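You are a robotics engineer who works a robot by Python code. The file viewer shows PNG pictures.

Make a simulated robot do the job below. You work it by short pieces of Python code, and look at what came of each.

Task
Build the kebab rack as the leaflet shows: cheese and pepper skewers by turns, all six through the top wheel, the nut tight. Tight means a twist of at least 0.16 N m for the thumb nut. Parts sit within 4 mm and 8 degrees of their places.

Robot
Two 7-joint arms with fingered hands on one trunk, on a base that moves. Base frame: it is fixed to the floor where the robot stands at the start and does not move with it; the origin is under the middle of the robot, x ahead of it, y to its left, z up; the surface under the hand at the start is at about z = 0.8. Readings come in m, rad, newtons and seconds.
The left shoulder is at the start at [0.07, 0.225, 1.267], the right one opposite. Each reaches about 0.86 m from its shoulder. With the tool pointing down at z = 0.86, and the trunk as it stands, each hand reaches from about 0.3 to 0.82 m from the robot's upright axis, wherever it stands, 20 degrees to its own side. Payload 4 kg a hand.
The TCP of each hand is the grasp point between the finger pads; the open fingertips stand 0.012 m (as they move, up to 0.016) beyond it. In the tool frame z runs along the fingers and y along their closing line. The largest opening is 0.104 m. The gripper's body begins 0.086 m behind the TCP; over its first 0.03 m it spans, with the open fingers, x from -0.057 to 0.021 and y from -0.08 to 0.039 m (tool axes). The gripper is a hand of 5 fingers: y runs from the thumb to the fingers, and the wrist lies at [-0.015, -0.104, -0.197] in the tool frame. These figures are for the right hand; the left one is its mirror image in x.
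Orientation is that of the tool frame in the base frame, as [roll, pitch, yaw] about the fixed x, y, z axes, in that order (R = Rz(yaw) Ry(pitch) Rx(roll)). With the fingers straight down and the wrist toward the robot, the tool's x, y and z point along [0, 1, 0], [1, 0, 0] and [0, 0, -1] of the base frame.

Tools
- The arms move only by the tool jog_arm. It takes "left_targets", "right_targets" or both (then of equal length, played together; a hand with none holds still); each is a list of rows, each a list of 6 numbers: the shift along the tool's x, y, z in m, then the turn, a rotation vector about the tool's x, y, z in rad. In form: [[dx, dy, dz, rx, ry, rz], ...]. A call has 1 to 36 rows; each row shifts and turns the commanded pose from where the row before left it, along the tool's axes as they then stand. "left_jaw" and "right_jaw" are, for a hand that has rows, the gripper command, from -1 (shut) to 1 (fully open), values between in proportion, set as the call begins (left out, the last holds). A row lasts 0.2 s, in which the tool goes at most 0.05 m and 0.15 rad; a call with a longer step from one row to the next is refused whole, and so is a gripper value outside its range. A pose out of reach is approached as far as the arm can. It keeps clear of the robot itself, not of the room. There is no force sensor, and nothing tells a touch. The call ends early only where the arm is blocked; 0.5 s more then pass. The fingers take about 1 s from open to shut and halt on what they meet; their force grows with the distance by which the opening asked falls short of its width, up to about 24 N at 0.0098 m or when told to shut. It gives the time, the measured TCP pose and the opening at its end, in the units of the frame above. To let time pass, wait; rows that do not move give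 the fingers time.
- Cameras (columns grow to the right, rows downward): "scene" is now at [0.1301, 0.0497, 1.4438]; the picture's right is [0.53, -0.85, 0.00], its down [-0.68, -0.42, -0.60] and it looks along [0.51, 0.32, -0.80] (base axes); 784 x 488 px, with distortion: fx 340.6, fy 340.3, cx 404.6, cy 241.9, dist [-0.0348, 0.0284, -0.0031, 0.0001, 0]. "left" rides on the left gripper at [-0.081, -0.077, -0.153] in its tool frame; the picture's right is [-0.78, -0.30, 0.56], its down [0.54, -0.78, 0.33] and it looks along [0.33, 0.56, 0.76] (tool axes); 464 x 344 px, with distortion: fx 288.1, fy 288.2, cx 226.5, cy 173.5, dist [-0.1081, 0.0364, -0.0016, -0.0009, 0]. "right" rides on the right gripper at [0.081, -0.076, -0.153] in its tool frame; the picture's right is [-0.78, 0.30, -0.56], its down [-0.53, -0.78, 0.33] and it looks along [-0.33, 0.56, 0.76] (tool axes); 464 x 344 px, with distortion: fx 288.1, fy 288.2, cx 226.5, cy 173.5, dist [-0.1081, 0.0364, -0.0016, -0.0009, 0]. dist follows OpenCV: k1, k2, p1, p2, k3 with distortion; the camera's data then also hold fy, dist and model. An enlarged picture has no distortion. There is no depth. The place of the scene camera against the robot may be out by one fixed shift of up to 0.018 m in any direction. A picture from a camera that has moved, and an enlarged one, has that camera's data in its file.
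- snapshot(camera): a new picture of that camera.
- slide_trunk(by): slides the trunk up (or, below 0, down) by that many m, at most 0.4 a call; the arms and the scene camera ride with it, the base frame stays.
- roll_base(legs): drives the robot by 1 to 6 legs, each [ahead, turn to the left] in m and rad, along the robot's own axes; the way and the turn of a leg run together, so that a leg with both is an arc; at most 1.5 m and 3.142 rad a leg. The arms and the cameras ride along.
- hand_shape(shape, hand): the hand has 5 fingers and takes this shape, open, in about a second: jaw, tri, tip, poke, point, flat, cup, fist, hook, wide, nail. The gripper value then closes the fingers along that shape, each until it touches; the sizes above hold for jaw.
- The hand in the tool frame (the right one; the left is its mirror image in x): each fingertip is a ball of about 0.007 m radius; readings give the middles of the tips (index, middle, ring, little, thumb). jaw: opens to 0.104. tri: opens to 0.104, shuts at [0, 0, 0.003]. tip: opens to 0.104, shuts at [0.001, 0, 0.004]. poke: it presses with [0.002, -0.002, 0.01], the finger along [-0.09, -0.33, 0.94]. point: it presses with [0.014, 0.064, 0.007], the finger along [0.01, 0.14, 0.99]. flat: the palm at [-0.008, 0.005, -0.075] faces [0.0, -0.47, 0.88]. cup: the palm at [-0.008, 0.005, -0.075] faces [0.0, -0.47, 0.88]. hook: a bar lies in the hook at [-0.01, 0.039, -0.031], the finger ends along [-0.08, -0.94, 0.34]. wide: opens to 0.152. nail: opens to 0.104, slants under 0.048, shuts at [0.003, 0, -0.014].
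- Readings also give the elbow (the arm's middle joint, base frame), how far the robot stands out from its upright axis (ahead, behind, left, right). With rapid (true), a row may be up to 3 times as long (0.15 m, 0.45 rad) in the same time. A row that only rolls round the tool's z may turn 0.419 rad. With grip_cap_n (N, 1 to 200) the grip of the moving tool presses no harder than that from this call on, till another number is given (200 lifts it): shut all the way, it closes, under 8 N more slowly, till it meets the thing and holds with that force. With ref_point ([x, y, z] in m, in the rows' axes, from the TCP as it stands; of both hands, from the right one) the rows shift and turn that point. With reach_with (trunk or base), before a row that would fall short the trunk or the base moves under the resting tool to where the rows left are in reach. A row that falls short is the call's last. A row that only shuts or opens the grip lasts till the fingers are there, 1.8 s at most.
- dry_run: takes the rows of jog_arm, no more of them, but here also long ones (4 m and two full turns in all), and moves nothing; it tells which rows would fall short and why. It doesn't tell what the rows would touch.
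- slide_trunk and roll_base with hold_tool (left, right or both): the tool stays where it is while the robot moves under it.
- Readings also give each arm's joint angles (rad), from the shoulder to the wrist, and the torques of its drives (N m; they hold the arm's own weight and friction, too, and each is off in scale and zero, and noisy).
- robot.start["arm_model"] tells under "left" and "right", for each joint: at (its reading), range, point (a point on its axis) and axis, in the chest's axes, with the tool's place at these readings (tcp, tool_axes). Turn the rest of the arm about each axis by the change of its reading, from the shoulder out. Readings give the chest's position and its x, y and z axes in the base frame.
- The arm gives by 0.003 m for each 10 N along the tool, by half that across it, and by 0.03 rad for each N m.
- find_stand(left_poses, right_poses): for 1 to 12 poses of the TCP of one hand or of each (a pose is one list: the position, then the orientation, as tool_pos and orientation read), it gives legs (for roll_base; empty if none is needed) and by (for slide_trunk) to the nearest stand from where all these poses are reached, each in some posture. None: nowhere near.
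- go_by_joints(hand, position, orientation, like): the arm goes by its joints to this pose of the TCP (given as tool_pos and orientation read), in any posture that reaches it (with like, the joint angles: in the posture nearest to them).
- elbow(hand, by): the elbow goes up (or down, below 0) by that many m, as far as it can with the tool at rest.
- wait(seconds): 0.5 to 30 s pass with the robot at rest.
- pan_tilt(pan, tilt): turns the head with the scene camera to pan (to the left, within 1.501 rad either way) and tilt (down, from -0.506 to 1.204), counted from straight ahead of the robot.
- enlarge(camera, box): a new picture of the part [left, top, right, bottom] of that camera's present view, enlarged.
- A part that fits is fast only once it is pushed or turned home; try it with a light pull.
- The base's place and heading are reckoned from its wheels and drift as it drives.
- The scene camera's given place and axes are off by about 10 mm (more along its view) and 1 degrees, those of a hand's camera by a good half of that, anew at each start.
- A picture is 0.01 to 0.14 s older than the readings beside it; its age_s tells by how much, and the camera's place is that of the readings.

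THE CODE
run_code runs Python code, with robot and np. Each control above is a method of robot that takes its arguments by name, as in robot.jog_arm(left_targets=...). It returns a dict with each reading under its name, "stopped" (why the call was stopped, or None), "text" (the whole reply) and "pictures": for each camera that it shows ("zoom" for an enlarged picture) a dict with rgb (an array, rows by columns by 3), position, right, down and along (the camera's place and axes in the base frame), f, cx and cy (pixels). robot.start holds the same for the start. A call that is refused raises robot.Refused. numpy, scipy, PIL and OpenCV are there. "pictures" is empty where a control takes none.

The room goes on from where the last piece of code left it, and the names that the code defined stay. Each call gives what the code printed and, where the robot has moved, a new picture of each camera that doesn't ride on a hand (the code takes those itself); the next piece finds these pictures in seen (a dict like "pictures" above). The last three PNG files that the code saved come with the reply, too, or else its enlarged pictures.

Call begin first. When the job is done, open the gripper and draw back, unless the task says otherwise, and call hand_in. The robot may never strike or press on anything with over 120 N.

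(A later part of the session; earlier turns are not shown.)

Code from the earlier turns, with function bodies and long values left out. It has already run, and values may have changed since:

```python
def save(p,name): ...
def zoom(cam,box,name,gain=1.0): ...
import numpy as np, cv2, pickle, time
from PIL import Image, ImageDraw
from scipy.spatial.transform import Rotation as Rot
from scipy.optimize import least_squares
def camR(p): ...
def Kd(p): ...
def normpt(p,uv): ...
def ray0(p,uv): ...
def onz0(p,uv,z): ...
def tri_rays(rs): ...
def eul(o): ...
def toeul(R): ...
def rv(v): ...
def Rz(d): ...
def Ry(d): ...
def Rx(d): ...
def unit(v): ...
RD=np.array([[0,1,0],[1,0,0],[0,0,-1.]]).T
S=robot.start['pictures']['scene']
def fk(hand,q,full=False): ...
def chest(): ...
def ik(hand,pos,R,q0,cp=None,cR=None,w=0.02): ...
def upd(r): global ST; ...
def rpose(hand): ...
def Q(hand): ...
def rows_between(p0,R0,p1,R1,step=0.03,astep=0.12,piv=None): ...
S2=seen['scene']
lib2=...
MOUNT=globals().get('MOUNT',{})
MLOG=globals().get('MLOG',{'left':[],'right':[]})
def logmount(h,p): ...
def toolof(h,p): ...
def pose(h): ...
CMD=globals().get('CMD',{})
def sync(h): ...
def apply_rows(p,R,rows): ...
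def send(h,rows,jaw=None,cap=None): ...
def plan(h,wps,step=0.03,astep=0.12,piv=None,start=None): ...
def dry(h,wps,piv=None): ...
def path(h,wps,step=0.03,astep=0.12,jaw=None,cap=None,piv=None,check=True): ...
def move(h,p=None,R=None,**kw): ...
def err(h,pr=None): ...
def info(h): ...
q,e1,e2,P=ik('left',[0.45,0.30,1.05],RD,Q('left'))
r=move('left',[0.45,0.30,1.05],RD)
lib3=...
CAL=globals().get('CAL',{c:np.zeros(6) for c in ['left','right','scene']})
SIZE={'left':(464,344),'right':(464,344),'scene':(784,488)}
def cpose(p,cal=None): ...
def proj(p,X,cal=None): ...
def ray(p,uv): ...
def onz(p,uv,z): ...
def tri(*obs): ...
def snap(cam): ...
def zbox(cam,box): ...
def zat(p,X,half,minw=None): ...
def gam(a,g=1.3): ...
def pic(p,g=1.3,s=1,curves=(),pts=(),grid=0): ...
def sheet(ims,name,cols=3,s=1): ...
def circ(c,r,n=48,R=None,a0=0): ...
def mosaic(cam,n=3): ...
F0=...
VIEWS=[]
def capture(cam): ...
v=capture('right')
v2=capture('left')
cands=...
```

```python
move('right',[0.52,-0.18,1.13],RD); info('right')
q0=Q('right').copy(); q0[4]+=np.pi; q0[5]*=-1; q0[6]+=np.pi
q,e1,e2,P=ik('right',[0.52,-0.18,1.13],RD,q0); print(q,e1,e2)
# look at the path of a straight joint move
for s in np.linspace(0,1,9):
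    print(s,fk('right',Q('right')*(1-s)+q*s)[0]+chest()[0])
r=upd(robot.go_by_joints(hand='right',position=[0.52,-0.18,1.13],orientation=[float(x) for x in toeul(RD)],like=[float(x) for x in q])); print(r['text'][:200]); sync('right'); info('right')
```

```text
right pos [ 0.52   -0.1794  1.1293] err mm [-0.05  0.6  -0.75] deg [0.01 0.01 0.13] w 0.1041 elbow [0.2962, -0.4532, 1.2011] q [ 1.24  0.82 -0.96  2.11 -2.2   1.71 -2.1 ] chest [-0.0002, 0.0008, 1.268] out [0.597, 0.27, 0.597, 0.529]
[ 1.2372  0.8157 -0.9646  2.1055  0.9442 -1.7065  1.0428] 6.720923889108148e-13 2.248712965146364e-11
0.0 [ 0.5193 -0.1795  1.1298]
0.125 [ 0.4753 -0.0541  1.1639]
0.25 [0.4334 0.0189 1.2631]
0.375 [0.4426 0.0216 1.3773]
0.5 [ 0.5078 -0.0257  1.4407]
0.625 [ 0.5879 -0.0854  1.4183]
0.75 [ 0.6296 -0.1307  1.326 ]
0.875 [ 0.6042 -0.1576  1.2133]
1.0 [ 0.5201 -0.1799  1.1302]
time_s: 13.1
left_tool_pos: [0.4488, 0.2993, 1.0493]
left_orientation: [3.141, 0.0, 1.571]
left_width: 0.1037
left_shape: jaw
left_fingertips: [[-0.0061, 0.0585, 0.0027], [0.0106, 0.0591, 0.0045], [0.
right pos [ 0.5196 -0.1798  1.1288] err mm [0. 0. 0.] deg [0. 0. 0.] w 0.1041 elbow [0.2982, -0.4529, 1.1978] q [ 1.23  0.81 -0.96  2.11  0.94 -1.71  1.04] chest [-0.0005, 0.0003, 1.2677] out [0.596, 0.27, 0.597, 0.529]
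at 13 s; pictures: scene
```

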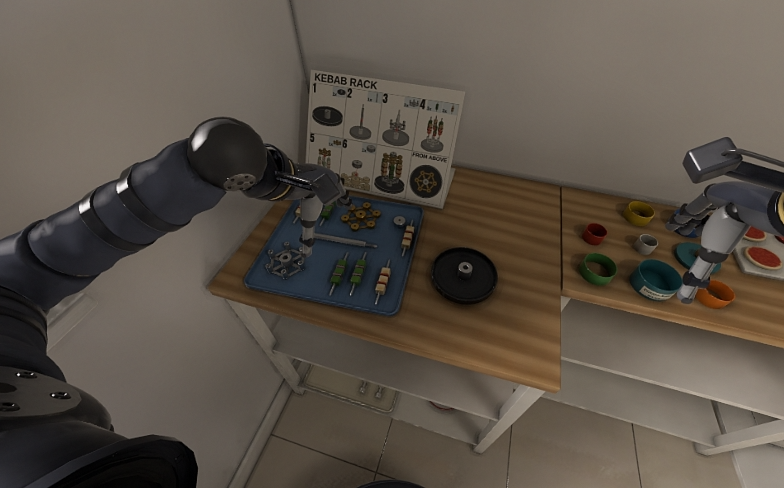

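```python
cands=[([0.58,-0.04,1.0],Rz(35)@RD),([0.60,0.03,1.0],Rz(70)@RD),([0.66,0.08,1.02],Rz(100)@RD),([0.62,0.06,1.0],Rz(60)@RD@Rx(-25)),([0.60,0.03,1.0],Rz(60)@RD@Ry(25)),([0.60,0.03,1.0],Rz(60)@RD@Ry(-25)),([0.55,0.0,1.0],Rz(50)@RD@Rx(20)),([0.66,0.0,1.0],Rz(10)@RD@Ry(35))]
ims=[]
for c in cands:
    try: move('right',*c)
    except RuntimeError as e: print(str(e)[:300]); continue
    v=capture('right'); info('right'); ims.append(v['full']); print(list(v['z']))
sheet(ims,'a.png',4,0.75)
```

```text
right pos [ 0.5805 -0.0401  1.0002] err mm [ 0.5  -0.07  0.23] deg [-0.25 -0.28  0.1 ] w 0.1041 elbow [0.3375, -0.367, 1.1445] q [ 1.1   0.5  -1.16  1.7   0.89 -1.2   0.48] chest [0.0008, -0.0001, 1.2693] out [0.662, 0.27, 0.596, 0.444]
['pan', 'nut']
right pos [0.6004 0.03   1.0004] err mm [ 0.39 -0.02  0.37] deg [-0.21 -0.29  0.07] w 0.1041 elbow [0.3717, -0.2999, 1.1535] q [ 1.18  0.28 -1.15  1.29  1.33 -1.13 -0.36] chest [0.0002, 0.0001, 1.268] out [0.67, 0.27, 0.597, 0.378]
['pan', 'nut', 'top', 'lf1', 'lf2', 'lf3', 'lf4']
dry run: right hand would fall short: row 2 (row 2: the arm is stretched; short by 0.011 m and 0.07 rad; no clear posture reaches the last pose from here; it does with the base 0.1 m ahead and 0.0 to the left; it does with the tool turned by [0.436, -0.297, 0.0] rad about the base axes; with reach_w
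right pos [0.6199 0.0601 1.0008] err mm [-0.07  0.09  0.77] deg [-0.2  -0.1   0.12] w 0.1041 elbow [0.3321, -0.3267, 1.0952] q [ 0.97  0.37 -1.05  1.44  1.22 -0.68 -0.28] chest [-0.0002, -0.0001, 1.2671] out [0.69, 0.27, 0.597, 0.407]
['pan', 'nut', 'top', 'lf1', 'lf2', 'lf3', 'lf4', 'lf5']
right pos [0.6008 0.0282 1.0002] err mm [ 0.78 -1.8   0.23] deg [-0.21 -0.14  0.02] w 0.1041 elbow [0.372, -0.2773, 1.1484] q [ 1.16  0.22 -1.04  1.    1.61 -1.24 -0.33] chest [-0.0005, -0.0003, 1.2671] out [0.692, 0.27, 0.597, 0.36]
['pan', 'nut', 'top', 'wheel', 'lf1', 'lf2', 'lf3', 'lf4']
right pos [0.6007 0.0306 0.9998] err mm [ 0.66  0.56 -0.24] deg [-0.09 -0.22 -0.08] w 0.1041 elbow [0.3709, -0.3113, 1.1604] q [ 1.22  0.33 -1.37  1.63  0.71 -1.11  0.16] chest [-0.0005, 0.0003, 1.2676] out [0.666, 0.27, 0.597, 0.379]
['pan', 'nut', 'lf1', 'lf2', 'lf4']
right pos [0.5494 0.0005 1.0015] err mm [-0.56  0.46  1.5 ] deg [-0.02  0.03 -0.05] w 0.1041 elbow [0.3823, -0.295, 1.1757] q [ 1.27  0.27 -1.26  1.42  1.18 -1.45  0.21] chest [-0.0003, -0.0001, 1.2674] out [0.631, 0.27, 0.597, 0.368]
['pan']
right pos [ 0.6611 -0.0004  0.9996] err mm [ 1.14 -0.43 -0.4 ] deg [-0.12 -0.09 -0.05] w 0.1041 elbow [0.3382, -0.3331, 1.1091] q [ 1.    0.39 -0.97  1.33  1.06 -0.9   0.74] chest [-0.0002, 0.0005, 1.2675] out [0.742, 0.27, 0.597, 0.415]
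['pan', 'nut', 'top', 'lf1', 'lf2', 'lf4']
at 26 s; pictures: scene, a.png
```

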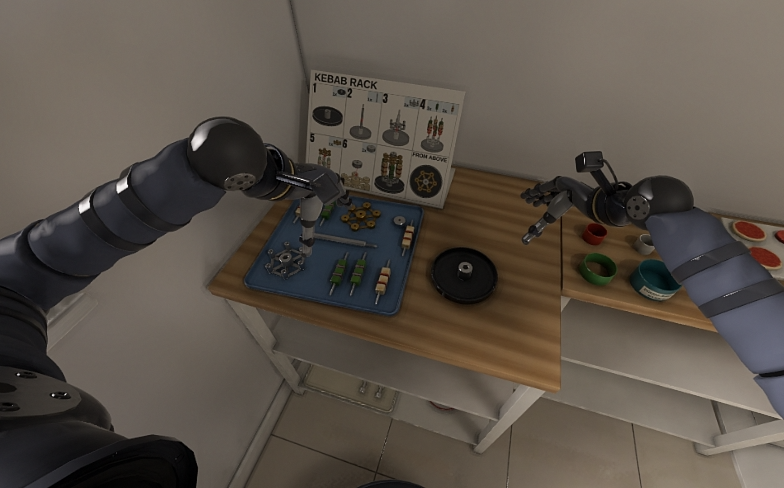

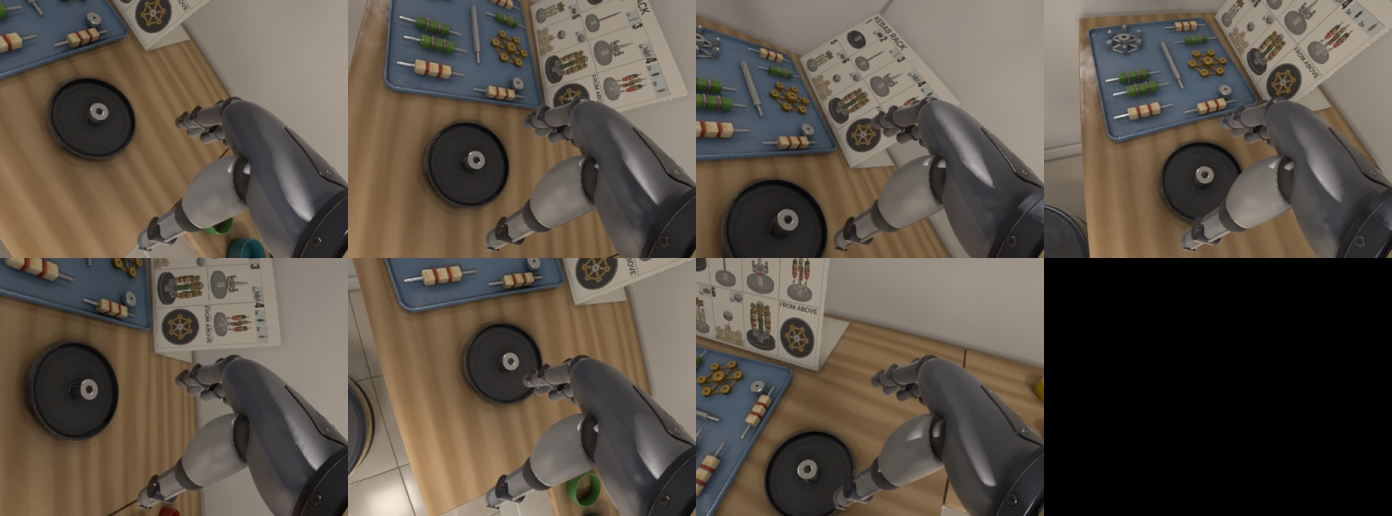

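```python
vs=capture('scene')
# leaflet plane from SIFT matches
sift=cv2.SIFT_create(2000)
def feats(z):
    if '_k' not in z:
        g=cv2.cvtColor(gam(z['rgb']),cv2.COLOR_RGB2GRAY);k,d=sift.detectAndCompute(g,None);z['_k']=np.array([a.pt for a in k]);z['_d']=d
    return z['_k'],z['_d']
bf=cv2.BFMatcher();PP=[]
for k in ['lf1','lf2','lf3','lf4','lf5']:
    a=vs['z'][k];ka,da=feats(a)
    for v in VIEWS:
        if v['full']['cam']!='right' or k not in v['z']: continue
        b=v['z'][k];kb,db=feats(b)
        if db is None or len(kb)<3: continue
        for m,n in bf.knnMatch(da,db,k=2):
            if m.distance<0.7*n.distance:
                X,e=tri((a,ka[m.queryIdx]),(b,kb[m.trainIdx]))
                if e.max()<0.012 and 0.7<X[0]<1.0 and 0.8<X[2]<1.15: PP.append(X)
PP=np.array(PP);print(len(PP))
def planefit(PP):
    keep=np.ones(len(PP),bool)
    for it in range(6):
        c=PP[keep].mean(0);n=np.linalg.svd(PP[keep]-c,full_matrices=False)[2][2];d=(PP-c)@n;keep=np.abs(d)<max(2.5*np.median(np.abs(d))*1.5,2e-4)
    if n[0]>0:n=-n
    return c,n,np.std(d[keep])
LC,LN,s_=planefit(PP);print(LC,LN,s_)
sheet([pic(v['z']['pan']) for v in VIEWS if 'pan' in v['z'] and v['full']['cam']!='scene'],'a.png',4,0.7)
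sheet([pic(v['z']['nut']) for v in VIEWS if 'nut' in v['z'] and v['full']['cam']!='scene'],'b.png',4,0.7)
```

```text
2383
[0.8827 0.3681 0.8995] [-0.8756 -0.0984  0.4729] 0.006021191458000883
at 26 s; pictures: a.png, b.png
```

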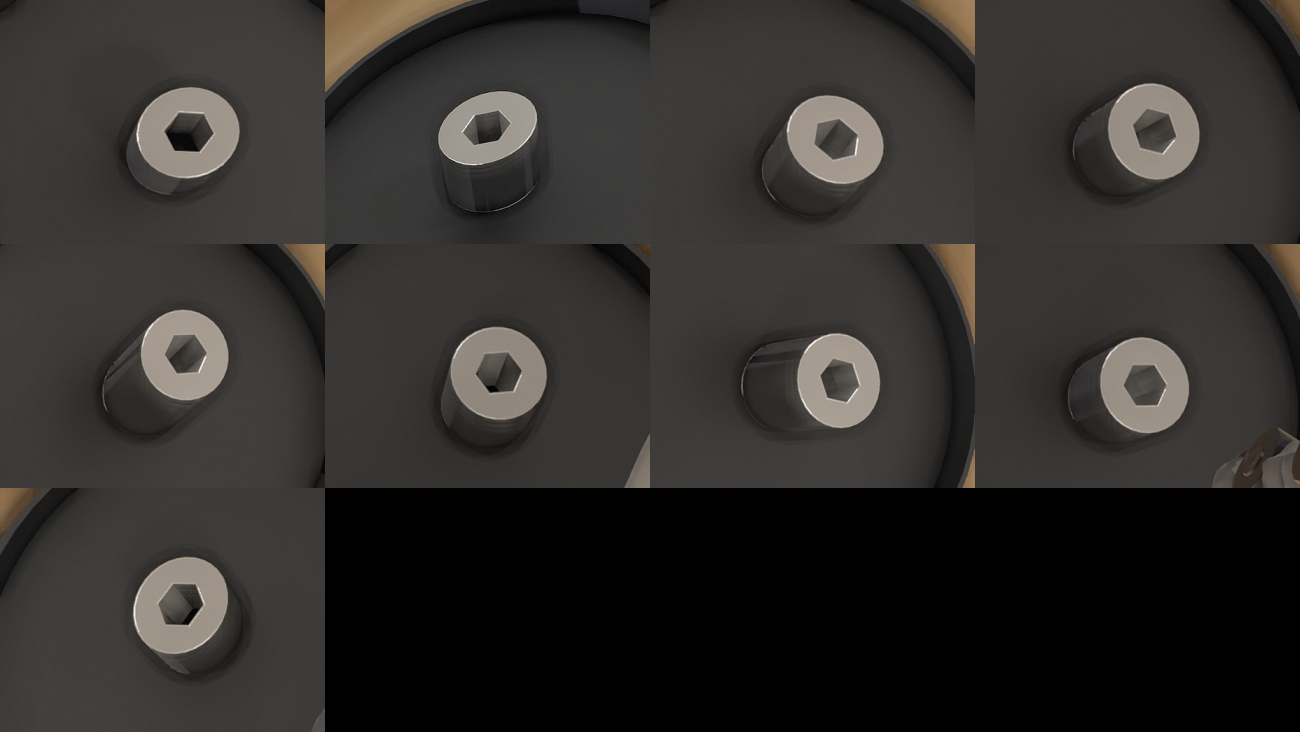

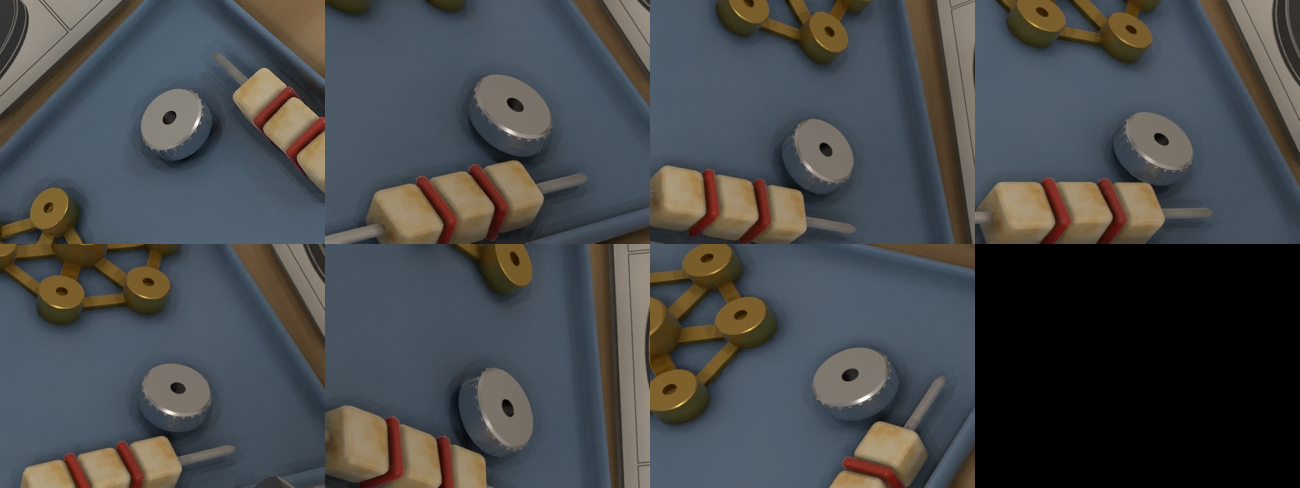

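```python
lib4 = r'''
from scipy.ndimage import map_coordinates, gaussian_filter
def fimg(z,sig=0.8):
    k='_f%g'%sig
    if k not in z: z[k]=cv2.GaussianBlur(gam(z['rgb'],1.3).astype(np.float32),(0,0),sig)
    return z[k]
def samp(img,uv):
    sh=uv.shape[:-1];uv=uv.reshape(-1,2).astype(np.float32)
    n=len(uv);w=1024;pad=(-n)%w
    m=np.r_[uv,np.zeros((pad,2),np.float32)].reshape(-1,w,2)
    o=cv2.remap(img,m[...,0],m[...,1],cv2.INTER_LINEAR,borderMode=cv2.BORDER_REPLICATE)
    o=o.reshape(-1,*img.shape[2:])[:n]
    return o.reshape(*sh,*img.shape[2:])
def find_circle(z,X,r,search=0.012,sign=0,R=None,scales=(0.94,0.97,1,1.03,1.06),capg=25):
    # sign +1: brighter inside; -1 darker inside. returns image point of the centre, score, scale
    X=np.array(X,float);c=proj(z,X);P=proj(z,circ(X,r,64,R))[:-1]
    T=np.roll(P,-1,0)-np.roll(P,1,0);N=np.c_[T[:,1],-T[:,0]];N/=np.linalg.norm(N,axis=1)[:,None]
    if np.mean(np.sum(N*(P-c),1))<0:N=-N
    o,Rc=cpose(z);s=search*z['f']/((X-o)@Rc[:,2]);g=fimg(z).mean(2)
    def score(D,sc,d=1.2):
        Pq=c+(P-c)*sc+D[:,None,:]
        v=samp(g,Pq-N*d)-samp(g,Pq+N*d)
        v=np.abs(v) if sign==0 else v*sign
        return (capg*np.tanh(v/capg)).mean(1)
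    G=np.arange(-s,s+1,1.5);D=np.stack(np.meshgrid(G,G),-1).reshape(-1,2);best=(-1e9,)
    for sc in scales:
        v=score(D,sc,1.8);i=v.argmax()
        if v[i]>best[0]:best=(v[i],D[i],sc)
    _,d0,sc=best
    for it in range(4):
        Pq=c+(P-c)*sc+d0;w=3 if it<2 else 2;t=np.arange(-w,w+.01,0.25)
        L=Pq[:,None,:]+N[:,None,:]*t[None,:,None]
        v=samp(g,L-N[:,None,:]*0.7)-samp(g,L+N[:,None,:]*0.7);v=np.abs(v) if sign==0 else np.maximum(v*sign,0)
        wv=np.maximum(v-0.6*v.max(1,keepdims=True),0)+1e-9;off=(wv*t).sum(1)/wv.sum(1);wt=np.minimum(v.max(1),10)/10
        A=np.c_[N,np.sum(N*(P-c),1)]
        x=least_squares(lambda x:(A@x-off)*wt,np.zeros(3),loss='cauchy',f_scale=0.4).x
        d0=d0+x[:2];sc+=x[2]
    return c+d0,best[0],sc
def plane_axes(n):
    u=unit(np.cross([0,0,1],n));return u,np.cross(n,u)
def rectify(z,C,u,v,half,res):
    g=np.arange(-half,half+res/2,res);A,B=np.meshgrid(g,-g)
    X=C+A[...,None]*u+B[...,None]*v;uv=proj(z,X.reshape(-1,3)).reshape(len(g),len(g),2)
    H,W=z['rgb'].shape[:2];ok=(uv[...,0]>1)&(uv[...,0]<W-2)&(uv[...,1]>1)&(uv[...,1]<H-2)
    uv=np.clip(uv,-10,5000).astype(np.float32)
    return cv2.remap(fimg(z,0.5).mean(2),uv[...,0],uv[...,1],cv2.INTER_LINEAR),ok
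def ncc_point(ref,z,C,u,v,half=0.009,search=0.012,res=0.0003):
    a,oa=rectify(ref,C,u,v,half,res)
    if not oa.all(): return None
    n=int(round(search/res));b,ob=rectify(z,C,u,v,half+n*res,res)
    if ob.mean()<0.3: return None
    m=cv2.matchTemplate(b,a,cv2.TM_CCOEFF_NORMED);i,j=np.unravel_index(m.argmax(),m.shape)
    if m[i,j]<0.88 or min(i,j)<1 or max(i,j)>m.shape[0]-2 or not ob[i:i+a.shape[0],j:j+a.shape[1]].all(): return None
    dj=0.5*(m[i,j-1]-m[i,j+1])/(m[i,j-1]-2*m[i,j]+m[i,j+1]);di=0.5*(m[i-1,j]-m[i+1,j])/(m[i-1,j]-2*m[i,j]+m[i+1,j])
    k=(m.shape[0]-1)/2
    return proj(z,C+u*(j+dj-k)*res-v*(i+di-k)*res)
def onplane(z,uv,C,n):
    o,d=ray(z,uv);return o+d*((C-o)@n)/(d@n)
'''
open('lib4.py','w').write(lib4); exec(lib4)
# leaflet reference points from scene zooms
REFP=[]
for k in ['lf1','lf2','lf3','lf4','lf5']:
    a=vs['z'][k];g=fimg(a).mean(2).astype(np.float32)
    cs=cv2.goodFeaturesToTrack(g,40,0.08,45,blockSize=21)[:,0]
    n=0
    for uv in cs:
        u0=proj(vs['full'],onplane(a,uv,LC,LN))
        if cv2.pointPolygonTest(np.array([[314,74],[461,95],[444,201],[309,175]],np.float32),(float(u0[0]),float(u0[1])),True)>3 and not(u0[0]<352 and u0[1]>140):
            REFP.append((a,uv.astype(float))); n+=1
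            if n>=9: break
print(len(REFP))
PT={'pan':np.array([0.625,0.085,0.84]),'nut':np.array([0.715,0.29,0.81])}
def gather(search,views):
    OBS=[]
    u,v_=plane_axes(LN)
    for vi,v in enumerate(views):
        for key,r,sg in [('pan',0.0135,1),('nut',0.0028,-1)]:
            if key in v['z']:
                uv,sc,s=find_circle(v['z'][key],PT[key],r,search*1.3,sg,scales=(0.85,0.9,0.95,1,1.05,1.1,1.15))
                if sc>15: OBS.append((vi,v['z'][key],key,uv))
                if search>0.01: print(vi,v['full']['cam'],key,round(sc,1),round(s*r*1000,2))
        for i,(a,uv) in enumerate(REFP):
            C=onplane(a,uv,LC,LN); PT.setdefault(i,C)
            if v is vs: OBS.append((vi,a,i,uv)); continue
            for k,z in v['z'].items():
                if not k.startswith('lf'): continue
                q=proj(z,C)
                if not(0<q[0]<z['rgb'].shape[1] and 0<q[1]<z['rgb'].shape[0]): continue
                m=ncc_point(a,z,C,u,v_,search=search)
                if m is not None: OBS.append((vi,z,i,m)); break
    return OBS
t=time.time();OBS=gather(0.016,VIEWS);print(len(OBS),time.time()-t)
```

```text
45
0 right pan 24.7 14.36
1 left pan 25.0 14.73
1 left nut 25.0 3.32
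2 right pan 24.5 14.41
2 right nut 24.9 3.19
3 right pan 24.5 14.48
3 right nut 24.9 3.22
4 right pan 24.9 14.33
4 right nut 24.9 3.15
5 right pan 24.1 14.51
5 right nut 24.9 3.24
6 right pan 24.9 14.31
6 right nut 24.9 3.15
7 right pan 24.5 14.52
8 right pan 24.9 14.32
8 right nut 24.9 3.21
9 scene pan 24.9 15.05
9 scene nut 24.9 3.31
212 30.429107427597046
at 26 s; pictures: none, as the robot has not moved
```

```python
lib5=r'''
from scipy.sparse import lil_matrix
def BA(OBS,cams,PT,fixpts=False,verbose=True):
    from collections import Counter
    cnt=Counter(o[2] for o in OBS);keys=[k for k in cnt if cnt[k]>=(1 if fixpts else 3)];OBS=[o for o in OBS if o[2] in keys]
    ki={k:i for i,k in enumerate(keys)};nc=6*len(cams)
    Rs=np.array([camR(o[1]) for o in OBS]);Os=np.array([o[1]['position'] for o in OBS],float)
    nn=np.array([normpt(o[1],o[3])[0] for o in OBS]);pi=np.array([ki[o[2]] for o in OBS]);cn=np.array([o[1]['cam'] for o in OBS])
    wt=np.array([3. if isinstance(o[2],str) else 1. for o in OBS])
    P0=np.array([PT[k] for k in keys])
    def res(x,raw=False):
        cal=dict(CAL);cal.update({c:x[6*i:6*i+6] for i,c in enumerate(cams)})
        P=P0 if fixpts else x[nc:].reshape(-1,3)
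        Y=np.einsum('nji,nj->ni',Rs,P[pi]-Os)
        for c in cal:
            m=cn==c
            if m.any(): Y[m]=(Y[m]-cal[c][:3])@rv(cal[c][3:6])
        e=(Y[:,:2]/Y[:,2:]-nn)*1000
        if raw: return e
        return np.r_[(e*wt[:,None]).ravel(),x[:nc]*5]
    x0=np.concatenate([CAL[c] for c in cams]+([] if fixpts else [P0.ravel()]))
    s=least_squares(res,x0,loss='soft_l1',f_scale=1.0,x_scale=0.001)
    s=least_squares(res,s.x,loss='cauchy',f_scale=0.7,x_scale=0.001)
    for i,c in enumerate(cams): CAL[c]=s.x[6*i:6*i+6].copy()
    if not fixpts:
        for k in keys: PT[k]=s.x[nc+3*ki[k]:nc+3*ki[k]+3].copy()
    e=res(s.x,True)
    if verbose:
        for c in cams: print(c,(CAL[c][:3]*1000).round(2),np.degrees(CAL[c][3:]).round(3))
        for vi in sorted(set(o[0] for o in OBS)):
            m=np.array([o[0]==vi for o in OBS]);print(vi,cn[m][0],m.sum(),'med mrad',np.median(np.linalg.norm(e[m],axis=1)).round(2),'mean',np.median(e[m],0).round(2),[(o[2],ee.round(2)) for o,ee in zip(OBS,e) if o[0]==vi and isinstance(o[2],str)])
    return e
'''
open('lib5.py','w').write(lib5); exec(lib5)
e=BA(OBS,['right','scene','left'],PT)
print(PT['pan'],PT['nut'])
```

```text
right [ 2.11 -6.43 -9.47] [-0.225 -0.573  0.012]
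scene [0.95 2.64 6.82] [-0.055  0.478 -1.261]
left [ 0.18  2.84 -0.1 ] [ 0.397 -0.221 -0.458]
0 right 1 med mrad 6.37 mean [ 0.83 -6.32] [('pan', array([ 0.83, -6.32]))]
1 left 28 med mrad 0.09 mean [-0.   -0.03] [('pan', array([-0.03, -0.02])), ('nut', array([0.05, 0.08]))]
2 right 2 med mrad 0.15 mean [-0.07 -0.13] [('pan', array([-0.15, -0.24])), ('nut', array([ 0.  , -0.02]))]
3 right 31 med mrad 0.35 mean [0.19 0.15] [('pan', array([1.47, 0.06])), ('nut', array([0.06, 0.02]))]
4 right 24 med mrad 2.75 mean [0.15 2.75] [('pan', array([-0.01,  7.09])), ('nut', array([0.09, 3.85]))]
5 right 32 med mrad 0.32 mean [-0.27 -0.08] [('pan', array([-0.73, -0.97])), ('nut', array([-1.16, -0.2 ]))]
6 right 23 med mrad 2.11 mean [-0.12 -2.04] [('pan', array([-3.25,  0.  ])), ('nut', array([-1.66, -1.36]))]
7 right 1 med mrad 3.06 mean [3.06 0.04] [('pan', array([3.06, 0.04]))]
8 right 21 med mrad 0.25 mean [-0.   -0.04] [('pan', array([0.12, 0.04])), ('nut', array([0.06, 1.08]))]
9 scene 35 med mrad 0.11 mean [0.   0.01] [('pan', array([-0.06, -0.05])), ('nut', array([0.08, 0.03]))]
[0.6259 0.0851 0.8355] [0.7158 0.2875 0.8188]
at 26 s; pictures: none, as the robot has not moved
```

```python
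from collections import Counter
def BA2(OBS,PT,cams,perview=0.0,intr=False,loss='soft_l1',sp=0.001,sr=0.002):
    cnt=Counter(o[2] for o in OBS);keys=[k for k in cnt if cnt[k]>=3];OBS=[o for o in OBS if o[2] in keys]
    ki={k:i for i,k in enumerate(keys)};nc=9*len(cams);vis=sorted(set(o[0] for o in OBS));vi=np.array([vis.index(o[0]) for o in OBS]);nv=6*len(vis)
    Rs=np.array([camR(o[1]) for o in OBS]);Os=np.array([o[1]['position'] for o in OBS],float)
    nn=np.array([normpt(o[1],o[3])[0] for o in OBS]);pi=np.array([ki[o[2]] for o in OBS]);ci=np.array([cams.index(o[1]['cam']) for o in OBS])
    wt=np.array([3. if isinstance(o[2],str) else 1. for o in OBS])/0.2
    def res(x,raw=False):
        C=x[:nc].reshape(-1,9);V=x[nc:nc+nv].reshape(-1,6);P=x[nc+nv:].reshape(-1,3)
        D=P[pi]-Os-V[vi,:3];D=D-np.cross(V[vi,3:],D)
        Y=np.einsum('nji,nj->ni',Rs,D)-C[ci,:3]
        Y=np.einsum('nji,nj->ni',Rot.from_rotvec(C[:,3:6]).as_matrix()[ci],Y)
        e=(Y[:,:2]/Y[:,2:]*(1+C[ci,6:7])+C[ci,7:9]-nn)*1000
        if raw:return e
        return np.r_[(e*wt[:,None]).ravel(),(C[:,:3]/0.02).ravel(),(C[:,3:6]/0.03).ravel(),(C[:,6:]/(0.02 if intr else 1e-6)).ravel(),(V/np.array([sp]*3+[sr]*3)/(1 if perview else 1e-3)).ravel()]
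    x0=np.r_[np.zeros(nc+nv),np.array([PT[k] for k in keys]).ravel()]
    s=least_squares(res,x0,x_scale=0.001,max_nfev=30)
    if loss!='linear': s=least_squares(res,s.x,x_scale=0.001,loss=loss,f_scale=3,max_nfev=30)
    x=s.x;e=res(x,True);C=x[:nc].reshape(-1,9);V=x[nc:nc+nv].reshape(-1,6)
    for i,c in enumerate(cams): print(c,(C[i,:3]*1000).round(2),np.degrees(C[i,3:6]).round(3),C[i,6:])
    for j,v in enumerate(vis):
        m=vi==j;print(v,cams[ci[m][0]],m.sum(),'med',np.median(np.linalg.norm(e[m],axis=1)).round(2),(V[j,:3]*1000).round(2),(V[j,3:]*1000).round(2))
    P={k:x[nc+nv:].reshape(-1,3)[ki[k]] for k in keys};print(P['pan'],P['nut'],s.cost)
    return C,V,P
for kw in [dict(),dict(intr=True),dict(perview=1)]:
    print(kw);out=BA2(OBS,PT,['right','scene','left'],**kw)
print([ (v['full']['age_s'],[z['age_s'] for z in v['z'].values()][:2]) for v in VIEWS])
print([ np.abs(np.array([z['position'] for z in v['z'].values()])-v['full']['position']).max() for v in VIEWS])
```

```text
{}
right [  1.86  -7.34 -10.46] [-0.329 -0.511  0.038] [ 0. -0. -0.]
scene [-4.01  2.69  5.97] [-0.041  0.798 -1.182] [-0. -0. -0.]
left [-0.64  5.22  0.79] [ 0.714 -0.164 -0.394] [-0. -0. -0.]
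0 right 1 med 5.59 [ 0. -0.  0.] [-0. -0. -0.]
1 left 28 med 0.11 [-0.  0. -0.] [-0. -0. -0.]
2 right 2 med 0.62 [-0. -0. -0.] [-0.  0. -0.]
3 right 31 med 0.47 [ 0. -0. -0.] [-0. -0. -0.]
4 right 24 med 2.54 [ 0. -0. -0.] [-0. -0. -0.]
5 right 32 med 0.75 [-0.  0. -0.] [0. 0. 0.]
6 right 23 med 1.19 [-0.  0.  0.] [ 0. -0.  0.]
7 right 1 med 1.79 [ 0. -0.  0.] [-0. -0. -0.]
8 right 21 med 0.5 [0. 0. 0.] [ 0. -0. -0.]
9 scene 35 med 0.12 [ 0.  0. -0.] [-0. -0.  0.]
[0.6257 0.0855 0.8352] [0.7159 0.2875 0.8194] 2494.5900226497765
{'intr': True}
right [  0.34  -8.9  -13.49] [-0.122 -0.651 -0.032] [ 0.0097 -0.0066 -0.0082]
scene [-17.94   2.51 -29.94] [-0.428  0.956 -1.092] [ 0.0434 -0.0139  0.0069]
left [-14.62  10.97  -2.36] [ 0.436  0.463 -0.115] [ 0.0025 -0.0171  0.018 ]
0 right 1 med 6.33 [ 0. -0.  0.] [-0. -0. -0.]
1 left 28 med 0.06 [-0.  0.  0.] [-0. -0. -0.]
2 right 2 med 1.27 [-0. -0. -0.] [-0.  0. -0.]
3 right 31 med 0.24 [ 0. -0.  0.] [ 0. -0. -0.]
4 right 24 med 1.53 [ 0. -0. -0.] [-0.  0. -0.]
5 right 32 med 0.8 [-0.  0. -0.] [0. 0. 0.]
6 right 23 med 0.65 [-0.  0.  0.] [ 0. -0.  0.]
7 right 1 med 1.68 [0. 0. 0.] [ 0. -0.  0.]
8 right 21 med 0.36 [ 0. -0.  0.] [ 0. -0. -0.]
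9 scene 35 med 0.11 [-0.  0.  0.] [-0. -0.  0.]
[0.6258 0.0854 0.8348] [0.7156 0.2859 0.8202] 2181.5874280345956
{'perview': 1}
right [  1.85  -4.51 -11.87] [ 0.109 -0.509  0.277] [ 0.  0. -0.]
scene [ 6.78 -0.94 -1.64] [-0.221 -0.075 -0.915] [-0.  0.  0.]
left [-6.37 -0.1  -7.35] [-0.179 -0.001  0.02 ] [0. 0. 0.]
0 right 1 med 0.0 [0.65 0.02 0.16] [ 0.04 -1.05 -0.  ]
1 left 28 med 0.04 [-0.01  0.01  0.02] [0.   0.01 0.01]
2 right 2 med 0.0 [-0.08  0.05 -0.43] [-0.67  0.59 -0.19]
3 right 31 med 0.04 [0.6  0.44 0.03] [0.16 0.38 0.52]
4 right 24 med 0.03 [ 0.56 -0.77 -0.71] [ 0.21 -0.08 -1.07]
5 right 32 med 0.03 [-0.69  0.82 -0.01] [ 0.6  -0.05  0.52]
6 right 23 med 0.05 [-0.85 -0.07  0.45] [ 0.15  0.32 -0.36]
7 right 1 med 0.0 [ 0.13 -0.21  0.03] [-0.28 -0.19 -0.15]
8 right 21 med 0.03 [-0.35 -0.26  0.45] [-0.16  0.03  0.67]
9 scene 35 med 0.08 [ 0.01 -0.02  0.  ] [-0.05 -0.    0.06]
[0.6249 0.0854 0.8364] [0.7173 0.2908 0.8183] 15.10945575519065
[(0.025, [0.025]), (0.04, [0.04, 0.04]), (0.03, [0.03, 0.03]), (0.045, [0.045, 0.045]), (0.026, [0.026, 0.026]), (0.041, [0.041, 0.041]), (0.055, [0.055, 0.055]), (0.053, [0.053]), (0.033, [0.033, 0.033]), (0.021, [0.021, 0.021])]
[np.float64(0.0), np.float64(0.0), np.float64(0.0), np.float64(0.0), np.float64(0.0), np.float64(0.0), np.float64(0.0), np.float64(0.0), np.float64(0.0), np.float64(0.0)]
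at 26 s; pictures: none, as the robot has not moved
```

```python
C,V,P=out
for i,c in enumerate(['right','scene','left']): CAL[c]=C[i,:6].copy()
PT.update(P)
for h in ['left','right']:
    M=MLOG[h];print(h,np.mean([m[1] for m in M],0),np.std([m[1] for m in M],0),np.std([Rot.from_matrix(m[0]@MOUNT[h][0].T).as_rotvec() for m in M],0))
LC,LN,s_=planefit(np.array([PT[k] for k in P if not isinstance(k,str)]));print(LC,LN,s_)
Ssc=vs['full']
z1=zbox('scene',[190,150,340,310]); z2=zbox('scene',[300,180,440,325]); z3=zbox('scene',[420,230,520,315])
Image.fromarray(pic(z1,grid=50)).save('a.png');Image.fromarray(pic(z2,grid=50)).save('b.png')
Image.fromarray(pic(VIEWS[5]['full'],s=2,grid=25)).save('c.png')
```

```text
left [-0.0813 -0.0773 -0.1531] [0.0002 0.001  0.0003] [0.     0.0014 0.0001]
right [ 0.0815 -0.0763 -0.1523] [0.001  0.0007 0.0006] [0.0015 0.002  0.0013]
[0.8686 0.3734 0.9241] [-0.8595 -0.1065  0.4999] 5.31174136594756e-05
at 26 s; pictures: a.png, b.png, c.png
```

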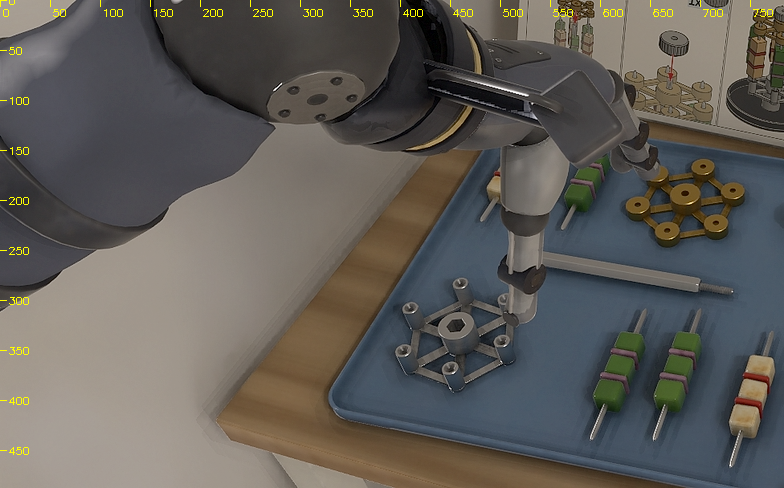

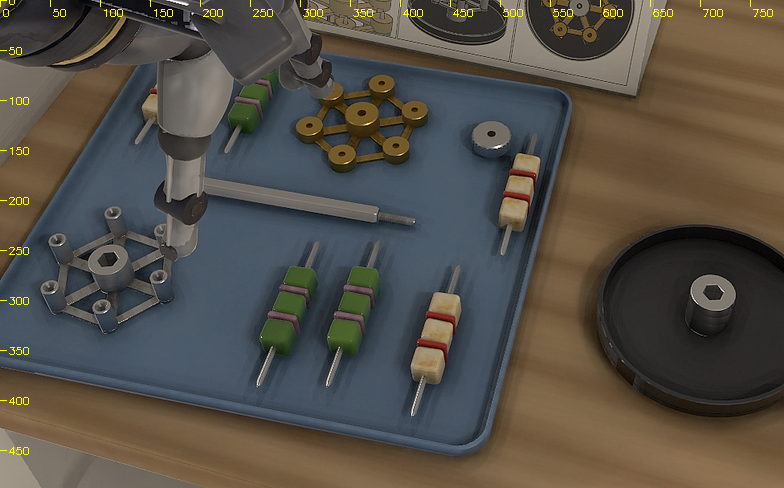

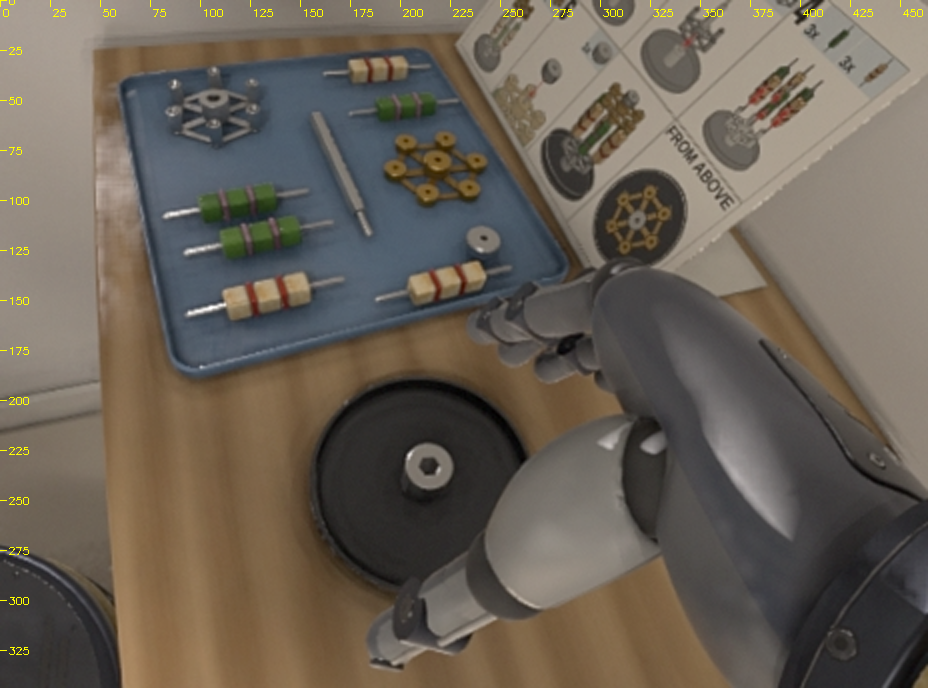

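```python
f5=VIEWS[5]['full']
print('table corner',tri((z1,(219,417)),(f5,(46.5,24))))
print('leaf br',tri((z2,(640,95)),(f5,(298,148))))
for k,uv in {'nl':(205,288),'nr':(560,389),'fr':(562,187),'fl':(301,168),'edge':(400,347)}.items(): print(k,onz(Ssc,uv,0.8))
print('floor',[onz(Ssc,uv,0) for uv in [(292,392),(266,440),(243,486)]])
S['cam']='scene';S2['cam']='scene'
print('sill',tri((S,(150,226)),(S2,(445,296))))
for k,(a,b,c,d) in {'g1':((258,386),(317,242),(82,107.5),(155,95)),'g2':((327,385),(377,242),(92,126.5),(166,111.5)),'c1':((413,415),(457,266),(93,157.5),(172,140.5)),'c2':((503,253),(534,135),(187.5,149.5),(256,133.5))}.items():
    A=tri((z2,a),(f5,c));B=tri((z2,b),(f5,d));print(k,A,B,np.linalg.norm(A[0]-B[0]))
print('shaft tip',tri((z2,(414,222)),(f5,(184.5,117))))
for k,(c,d) in {'c3':((162,37),(215,33)),'g3':((174,57),(229,50)),'shaft':((158,57),(184.5,117))}.items(): print(k,onz(f5,c,0.813),onz(f5,d,0.813))
```

```text
table corner (array([0.359 , 0.6085, 0.7994]), array([0.0002, 0.0002]))
leaf br (array([0.7768, 0.1927, 0.851 ]), array([0.0035, 0.0035]))
nl [0.3533 0.613  0.8   ]
nr [ 0.4504 -0.1579  0.8   ]
fr [ 1.0583 -0.0896  0.8   ]
fl [0.8154 0.6723 0.8   ]
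edge [0.4064 0.1502 0.8   ]
floor [array([0.3685, 0.6195, 0.    ]), array([0.1831, 0.605 , 0.    ]), array([0.0362, 0.5868, 0.    ])]
sill (array([0.2103, 0.5994, 1.0024]), array([0.0031, 0.0031]))
g1 (array([0.4499, 0.3389, 0.8113]), array([0.0008, 0.0008])) (array([0.5733, 0.3656, 0.8084]), array([0.0003, 0.0003])) 0.12631651824013812
g2 (array([0.4679, 0.2968, 0.8115]), array([0.0004, 0.0004])) (array([0.5896, 0.3244, 0.8091]), array([0.0009, 0.0009])) 0.12479435418940678
c1 (array([0.4709, 0.2354, 0.8113]), array([0.0002, 0.0002])) (array([0.5932, 0.2613, 0.8081]), array([0.0017, 0.0017])) 0.1251349093290999
c2 (array([0.6142, 0.2351, 0.8142]), array([0.0004, 0.0004])) (array([0.7404, 0.264 , 0.8069]), array([0.0003, 0.0003])) 0.12965427644675817
shaft tip (array([0.6198, 0.3099, 0.8074]), array([0.0001, 0.0001]))
c3 [0.6012 0.539  0.813 ] [0.7226 0.559  0.813 ]
g3 [0.6194 0.4697 0.813 ] [0.7417 0.4956 0.813 ]
shaft [0.5873 0.4698 0.813 ] [0.6188 0.3049 0.813 ]
at 26 s; pictures: none, as the robot has not moved
```

```python
move('right',[0.50,-0.12,1.10],Rz(20)@RD)
a=np.arctan2(-0.05,0.108)
r=upd(robot.roll_base(legs=[[0,float(a)],[0.119,0],[0,float(-a)]])); print(r['text'])
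sync('left');sync('right');info('left');info('right')
```

```text
time_s: 32.0
left_tool_pos: [0.5597, 0.2487, 1.049]
left_orientation: [3.141, 0.002, 1.571]
left_width: 0.1037
left_shape: jaw
left_fingertips: [[-0.0061, 0.0585, 0.0027], [0.0106, 0.0591, 0.0045], [0.0286, 0.06, -0.0004], [0.0431, 0.0573, -0.0195], [0.0009, -0.0586, 0.0021]]
left_joint angles: [0.351, 1.093, -0.232, 2.33, 0.864, -1.527, 0.759]
left_joint torques: [7.46, 8.57, 6.06, 2.15, -0.54, 0.61, 0.09]
left_elbow: [0.2508, 0.4649, 1.1256]
right_tool_pos: [0.6103, -0.1701, 1.1018]
right_orientation: [-3.139, 0.003, 1.92]
right_width: 0.1041
right_shape: jaw
right_fingertips: [[0.0059, 0.058, 0.003], [-0.0111, 0.0587, 0.0042], [-0.0278, 0.0585, 0.0004], [-0.0428, 0.0569, -0.0185], [-0.0006, -0.0585, 0.0012]]
right_joint angles: [1.215, 0.768, -1.038, 2.135, 0.991, -1.527, 0.848]
right_joint torques: [12.99, 0.85, 5.51, 0.18, -0.64, 0.33, -0.03]
right_elbow: [0.4171, -0.4918, 1.189]
trunk travel left (down, up): [-0.761, 0.179]
robot x, y, heading: [0.1116, -0.0488, 0.006]
stands out: [0.579, 0.27, 0.597, 0.517]
chest position: [0.1102, -0.0499, 1.2665]
chest axes: [[1.0, 0.0011, 0.0001], [-0.0011, 1.0, -0.0005], [-0.0001, 0.0005, 1.0]]
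head pan, tilt: [0.398, 0.852]
left pos [0.5594 0.2485 1.0483] err mm [0. 0. 0.] deg [0. 0. 0.] w 0.1037 elbow [0.2508, 0.4649, 1.1256] q [ 0.35  1.09 -0.23  2.33  0.86 -1.53  0.76] chest [0.1102, -0.0499, 1.2665] out [0.579, 0.27, 0.597, 0.517]
right pos [ 0.6111 -0.1706  1.1021] err mm [0. 0. 0.] deg [0. 0. 0.] w 0.1041 elbow [0.4171, -0.4918, 1.189] q [ 1.22  0.77 -1.04  2.13  0.99 -1.53  0.85] chest [0.1102, -0.0499, 1.2665] out [0.579, 0.27, 0.597, 0.517]
at 32 s; pictures: scene
```

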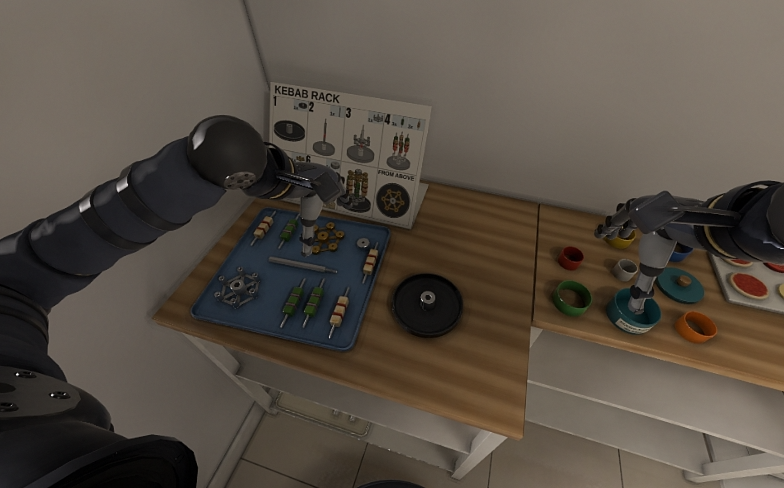

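```python
NOLD=len(VIEWS)
F0.update({'pan':([0.625,0.0854,0.8364],0.03),'nut':([0.7173,0.2908,0.818],0.03),'lf1':([0.84,0.26,0.87],0.07),'lf2':([0.825,0.39,0.87],0.07),'lf3':([0.81,0.52,0.87],0.07),'lf4':([0.91,0.29,0.99],0.07),'lf5':([0.88,0.52,0.99],0.07)})
cands=[([0.56,0.25,1.0],RD),([0.60,0.22,1.0],Rz(-35)@RD),([0.62,0.20,1.0],Rz(-65)@RD),([0.60,0.25,1.0],Rz(-30)@RD@Rx(-25)),([0.62,0.30,1.0],Rz(-20)@RD@Ry(-28)),([0.60,0.22,1.0],Rz(-40)@RD@Ry(25)),([0.60,0.33,0.99],Rz(30)@RD@Ry(-25)),([0.55,0.36,0.99],Rz(0)@RD@Ry(-10)@Rx(12))]
ims=[]
for c in cands:
    try: move('left',*c)
    except RuntimeError as e: print(str(e)[:300]); continue
    v=capture('left'); info('left'); ims.append(v['full']); print(list(v['z']))
sheet(ims,'a.png',4,0.75)
```

```text
left pos [0.559  0.249  1.0011] err mm [-1.02 -0.98  1.08] deg [-0.07  0.1  -0.04] w 0.1037 elbow [0.2306, 0.464, 1.113] q [ 0.21  1.08 -0.26  2.3   0.74 -1.4   0.76] chest [0.1109, -0.051, 1.2669] out [0.579, 0.27, 0.595, 0.518]
['pan', 'nut', 'top', 'lf1', 'lf2', 'lf3', 'lf4', 'lf5']
left pos [0.6004 0.2189 1.0012] err mm [ 0.42 -1.07  1.19] deg [-0.17  0.15 -0.27] w 0.1037 elbow [0.2728, 0.4522, 1.1124] q [ 0.43  1.02 -0.38  2.04  1.16 -1.23  0.01] chest [0.1111, -0.0509, 1.2669] out [0.58, 0.27, 0.584, 0.518]
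['pan', 'nut', 'top', 'lf1', 'lf2', 'lf4']
left pos [0.6193 0.1985 1.0009] err mm [-0.7  -1.46  0.89] deg [-0.09  0.04 -0.05] w 0.1037 elbow [0.3201, 0.4281, 1.104] q [ 0.63  0.89 -0.48  1.78  1.46 -1.38 -0.61] chest [0.1108, -0.0509, 1.2669] out [0.583, 0.27, 0.556, 0.518]
['pan', 'nut', 'lf1', 'lf4']
left pos [0.6003 0.2499 1.0021] err mm [ 0.35 -0.12  2.09] deg [0.13 0.02 0.02] w 0.1037 elbow [0.1673, 0.4646, 1.1072] q [-0.22  1.06  0.09  2.11  1.21 -0.63 -0.16] chest [0.111, -0.0508, 1.2669] out [0.579, 0.27, 0.592, 0.517]
['pan', 'nut', 'lf1', 'lf2', 'lf4', 'lf5']
left pos [0.6204 0.3005 1.    ] err mm [0.38 0.51 0.02] deg [ 0.05  0.13 -0.15] w 0.1037 elbow [0.2545, 0.4614, 1.1239] q [ 0.35  1.08 -0.22  1.62  1.67 -1.18 -0.1 ] chest [0.1112, -0.0506, 1.2669] out [0.594, 0.27, 0.584, 0.517]
['pan', 'nut', 'top', 'lf1', 'lf2', 'lf3', 'lf4']
left pos [0.5998 0.2184 1.0007] err mm [-0.19 -1.64  0.68] deg [ 0.03 -0.23 -0.07] w 0.1037 elbow [0.269, 0.4525, 1.1109] q [ 0.43  1.04 -0.53  2.26  0.67 -1.24  0.05] chest [0.1106, -0.0509, 1.2669] out [0.579, 0.27, 0.583, 0.518]
['pan', 'nut', 'top', 'lf1', 'lf2', 'lf4', 'lf5']
left pos [0.6004 0.3296 0.9906] err mm [ 0.42 -0.41  0.64] deg [ 0.1  -0.06  0.15] w 0.1037 elbow [0.1742, 0.4507, 1.0872] q [-0.14  1.    0.17  2.1   0.78 -1.14  1.07] chest [0.1107, -0.0508, 1.2669] out [0.579, 0.27, 0.582, 0.517]
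['nut', 'top', 'lf1', 'lf2', 'lf3', 'lf5']
left pos [0.55   0.3601 0.9916] err mm [-0.02  0.11  1.65] deg [ 0.18  0.17 -0.03] w 0.1037 elbow [0.189, 0.4928, 1.1769] q [-0.1   1.29  0.11  1.94  1.32 -1.2   0.36] chest [0.1108, -0.0508, 1.2669] out [0.579, 0.27, 0.614, 0.517]
['pan', 'nut', 'top', 'wheel', 'lf1', 'lf2', 'lf3', 'lf5']
at 46 s; pictures: scene, a.png
```

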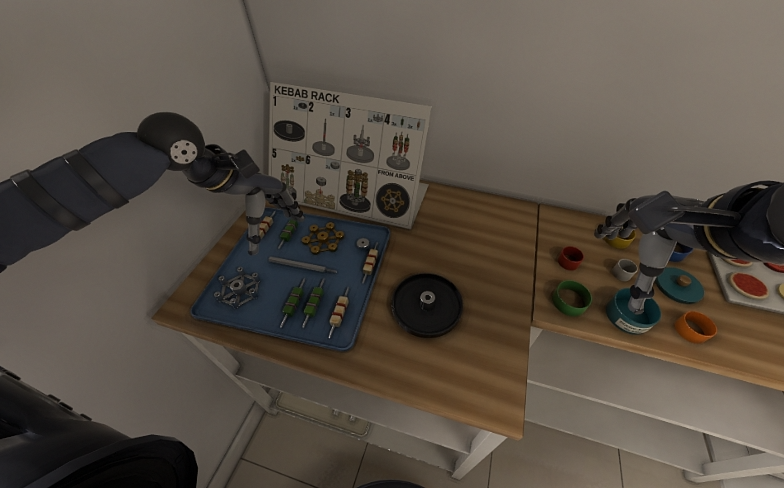

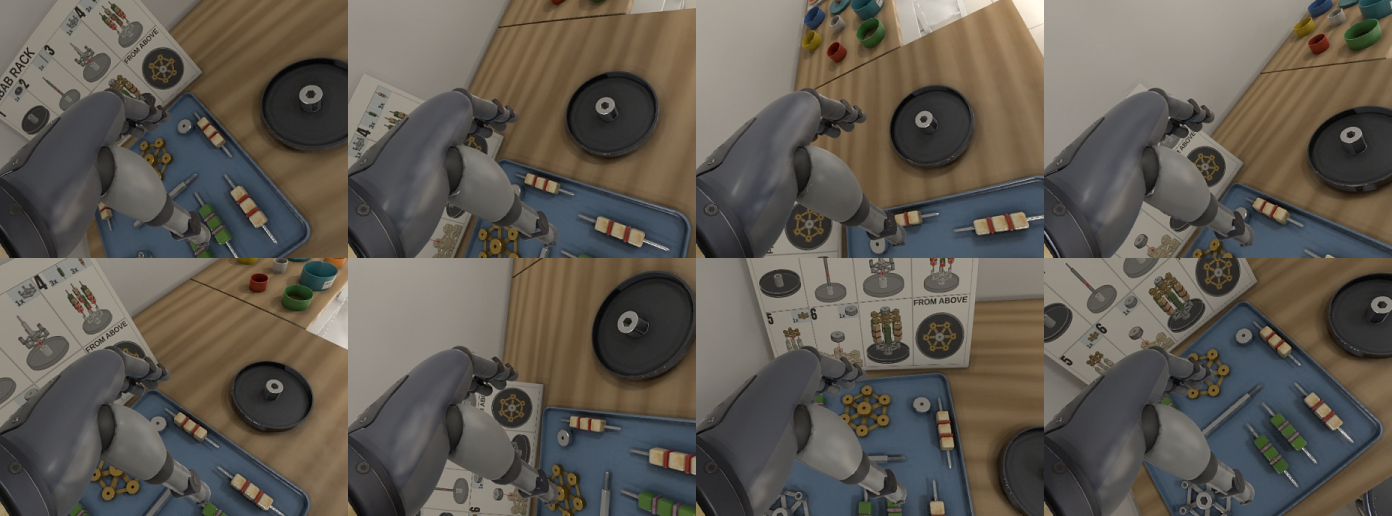

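```python
move('left',[0.45,0.28,1.10],Rz(20)@RD); info('left')
cands=[([0.64,0.05,0.99],Rz(80)@RD),([0.66,0.12,1.0],Rz(100)@RD@Rx(-15)),([0.62,0.10,0.99],Rz(45)@RD@Ry(30)),([0.62,0.04,0.98],Rz(35)@RD@Rx(-30))]
for c in cands:
    try: move('right',*c)
    except RuntimeError as e: print(str(e)[:300]); continue
    v=capture('right'); info('right'); print(list(v['z']))
move('right',[0.58,-0.12,1.08],Rz(20)@RD)
vs2=capture('scene')
def gather(search,views,i0=0):
    OBS=[]
    u,v_=plane_axes(LN)
    for vi,v in enumerate(views):
        vi+=i0
        for key,r,sg in [('pan',0.0144,1),('nut',0.0032,-1)]:
            if key in v['z']:
                uv,sc,s=find_circle(v['z'][key],PT[key],r,search,sg,scales=(0.97,1,1.03))
                if sc>22: OBS.append((vi,v['z'][key],key,uv))
        for i,(a,uv) in enumerate(REFP):
            C=onplane(a,uv,LC,LN)
            if v is vs: OBS.append((vi,a,i,uv)); continue
            for k,z in v['z'].items():
                if not k.startswith('lf'): continue
                q=proj(z,C)
                if not(0<q[0]<z['rgb'].shape[1] and 0<q[1]<z['rgb'].shape[0]): continue
                m=ncc_point(a,z,C,u,v_,search=search)
                if m is not None: OBS.append((vi,z,i,m)); break
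    return OBS
OBS=gather(0.004,VIEWS[:NOLD])+gather(0.012,VIEWS[NOLD:],NOLD);print(len(OBS))
```

```text
Traceback (most recent call last):
  File "code21", line 2, in <module>
    move('left',[0.45,0.28,1.10],Rz(20)@RD); info('left')
    ~~~~^^^^^^^^^^^^^^^^^^^^^^^^^^^^^^^^^^^
RuntimeError: dry run: left hand would fall short: row 3 (row 3: joint 4 at its end (1 is at the shoulder); short by 0.044 m and 0.105 rad; the last pose is in reach with the trunk moved by -0.15 m; with reach_with the robot looks for a place from which the rows are in reach)
left fingertips at the last pose, as now bent (base frame): [[0.507, 0.294, 1.098], [0.502, 0.31, 1.097], [0.497, 0.326, 1.101], [0.489, 0.339, 1.12], [0.395, 0.259, 1.099]]
at 46 s; pictures: scene
```

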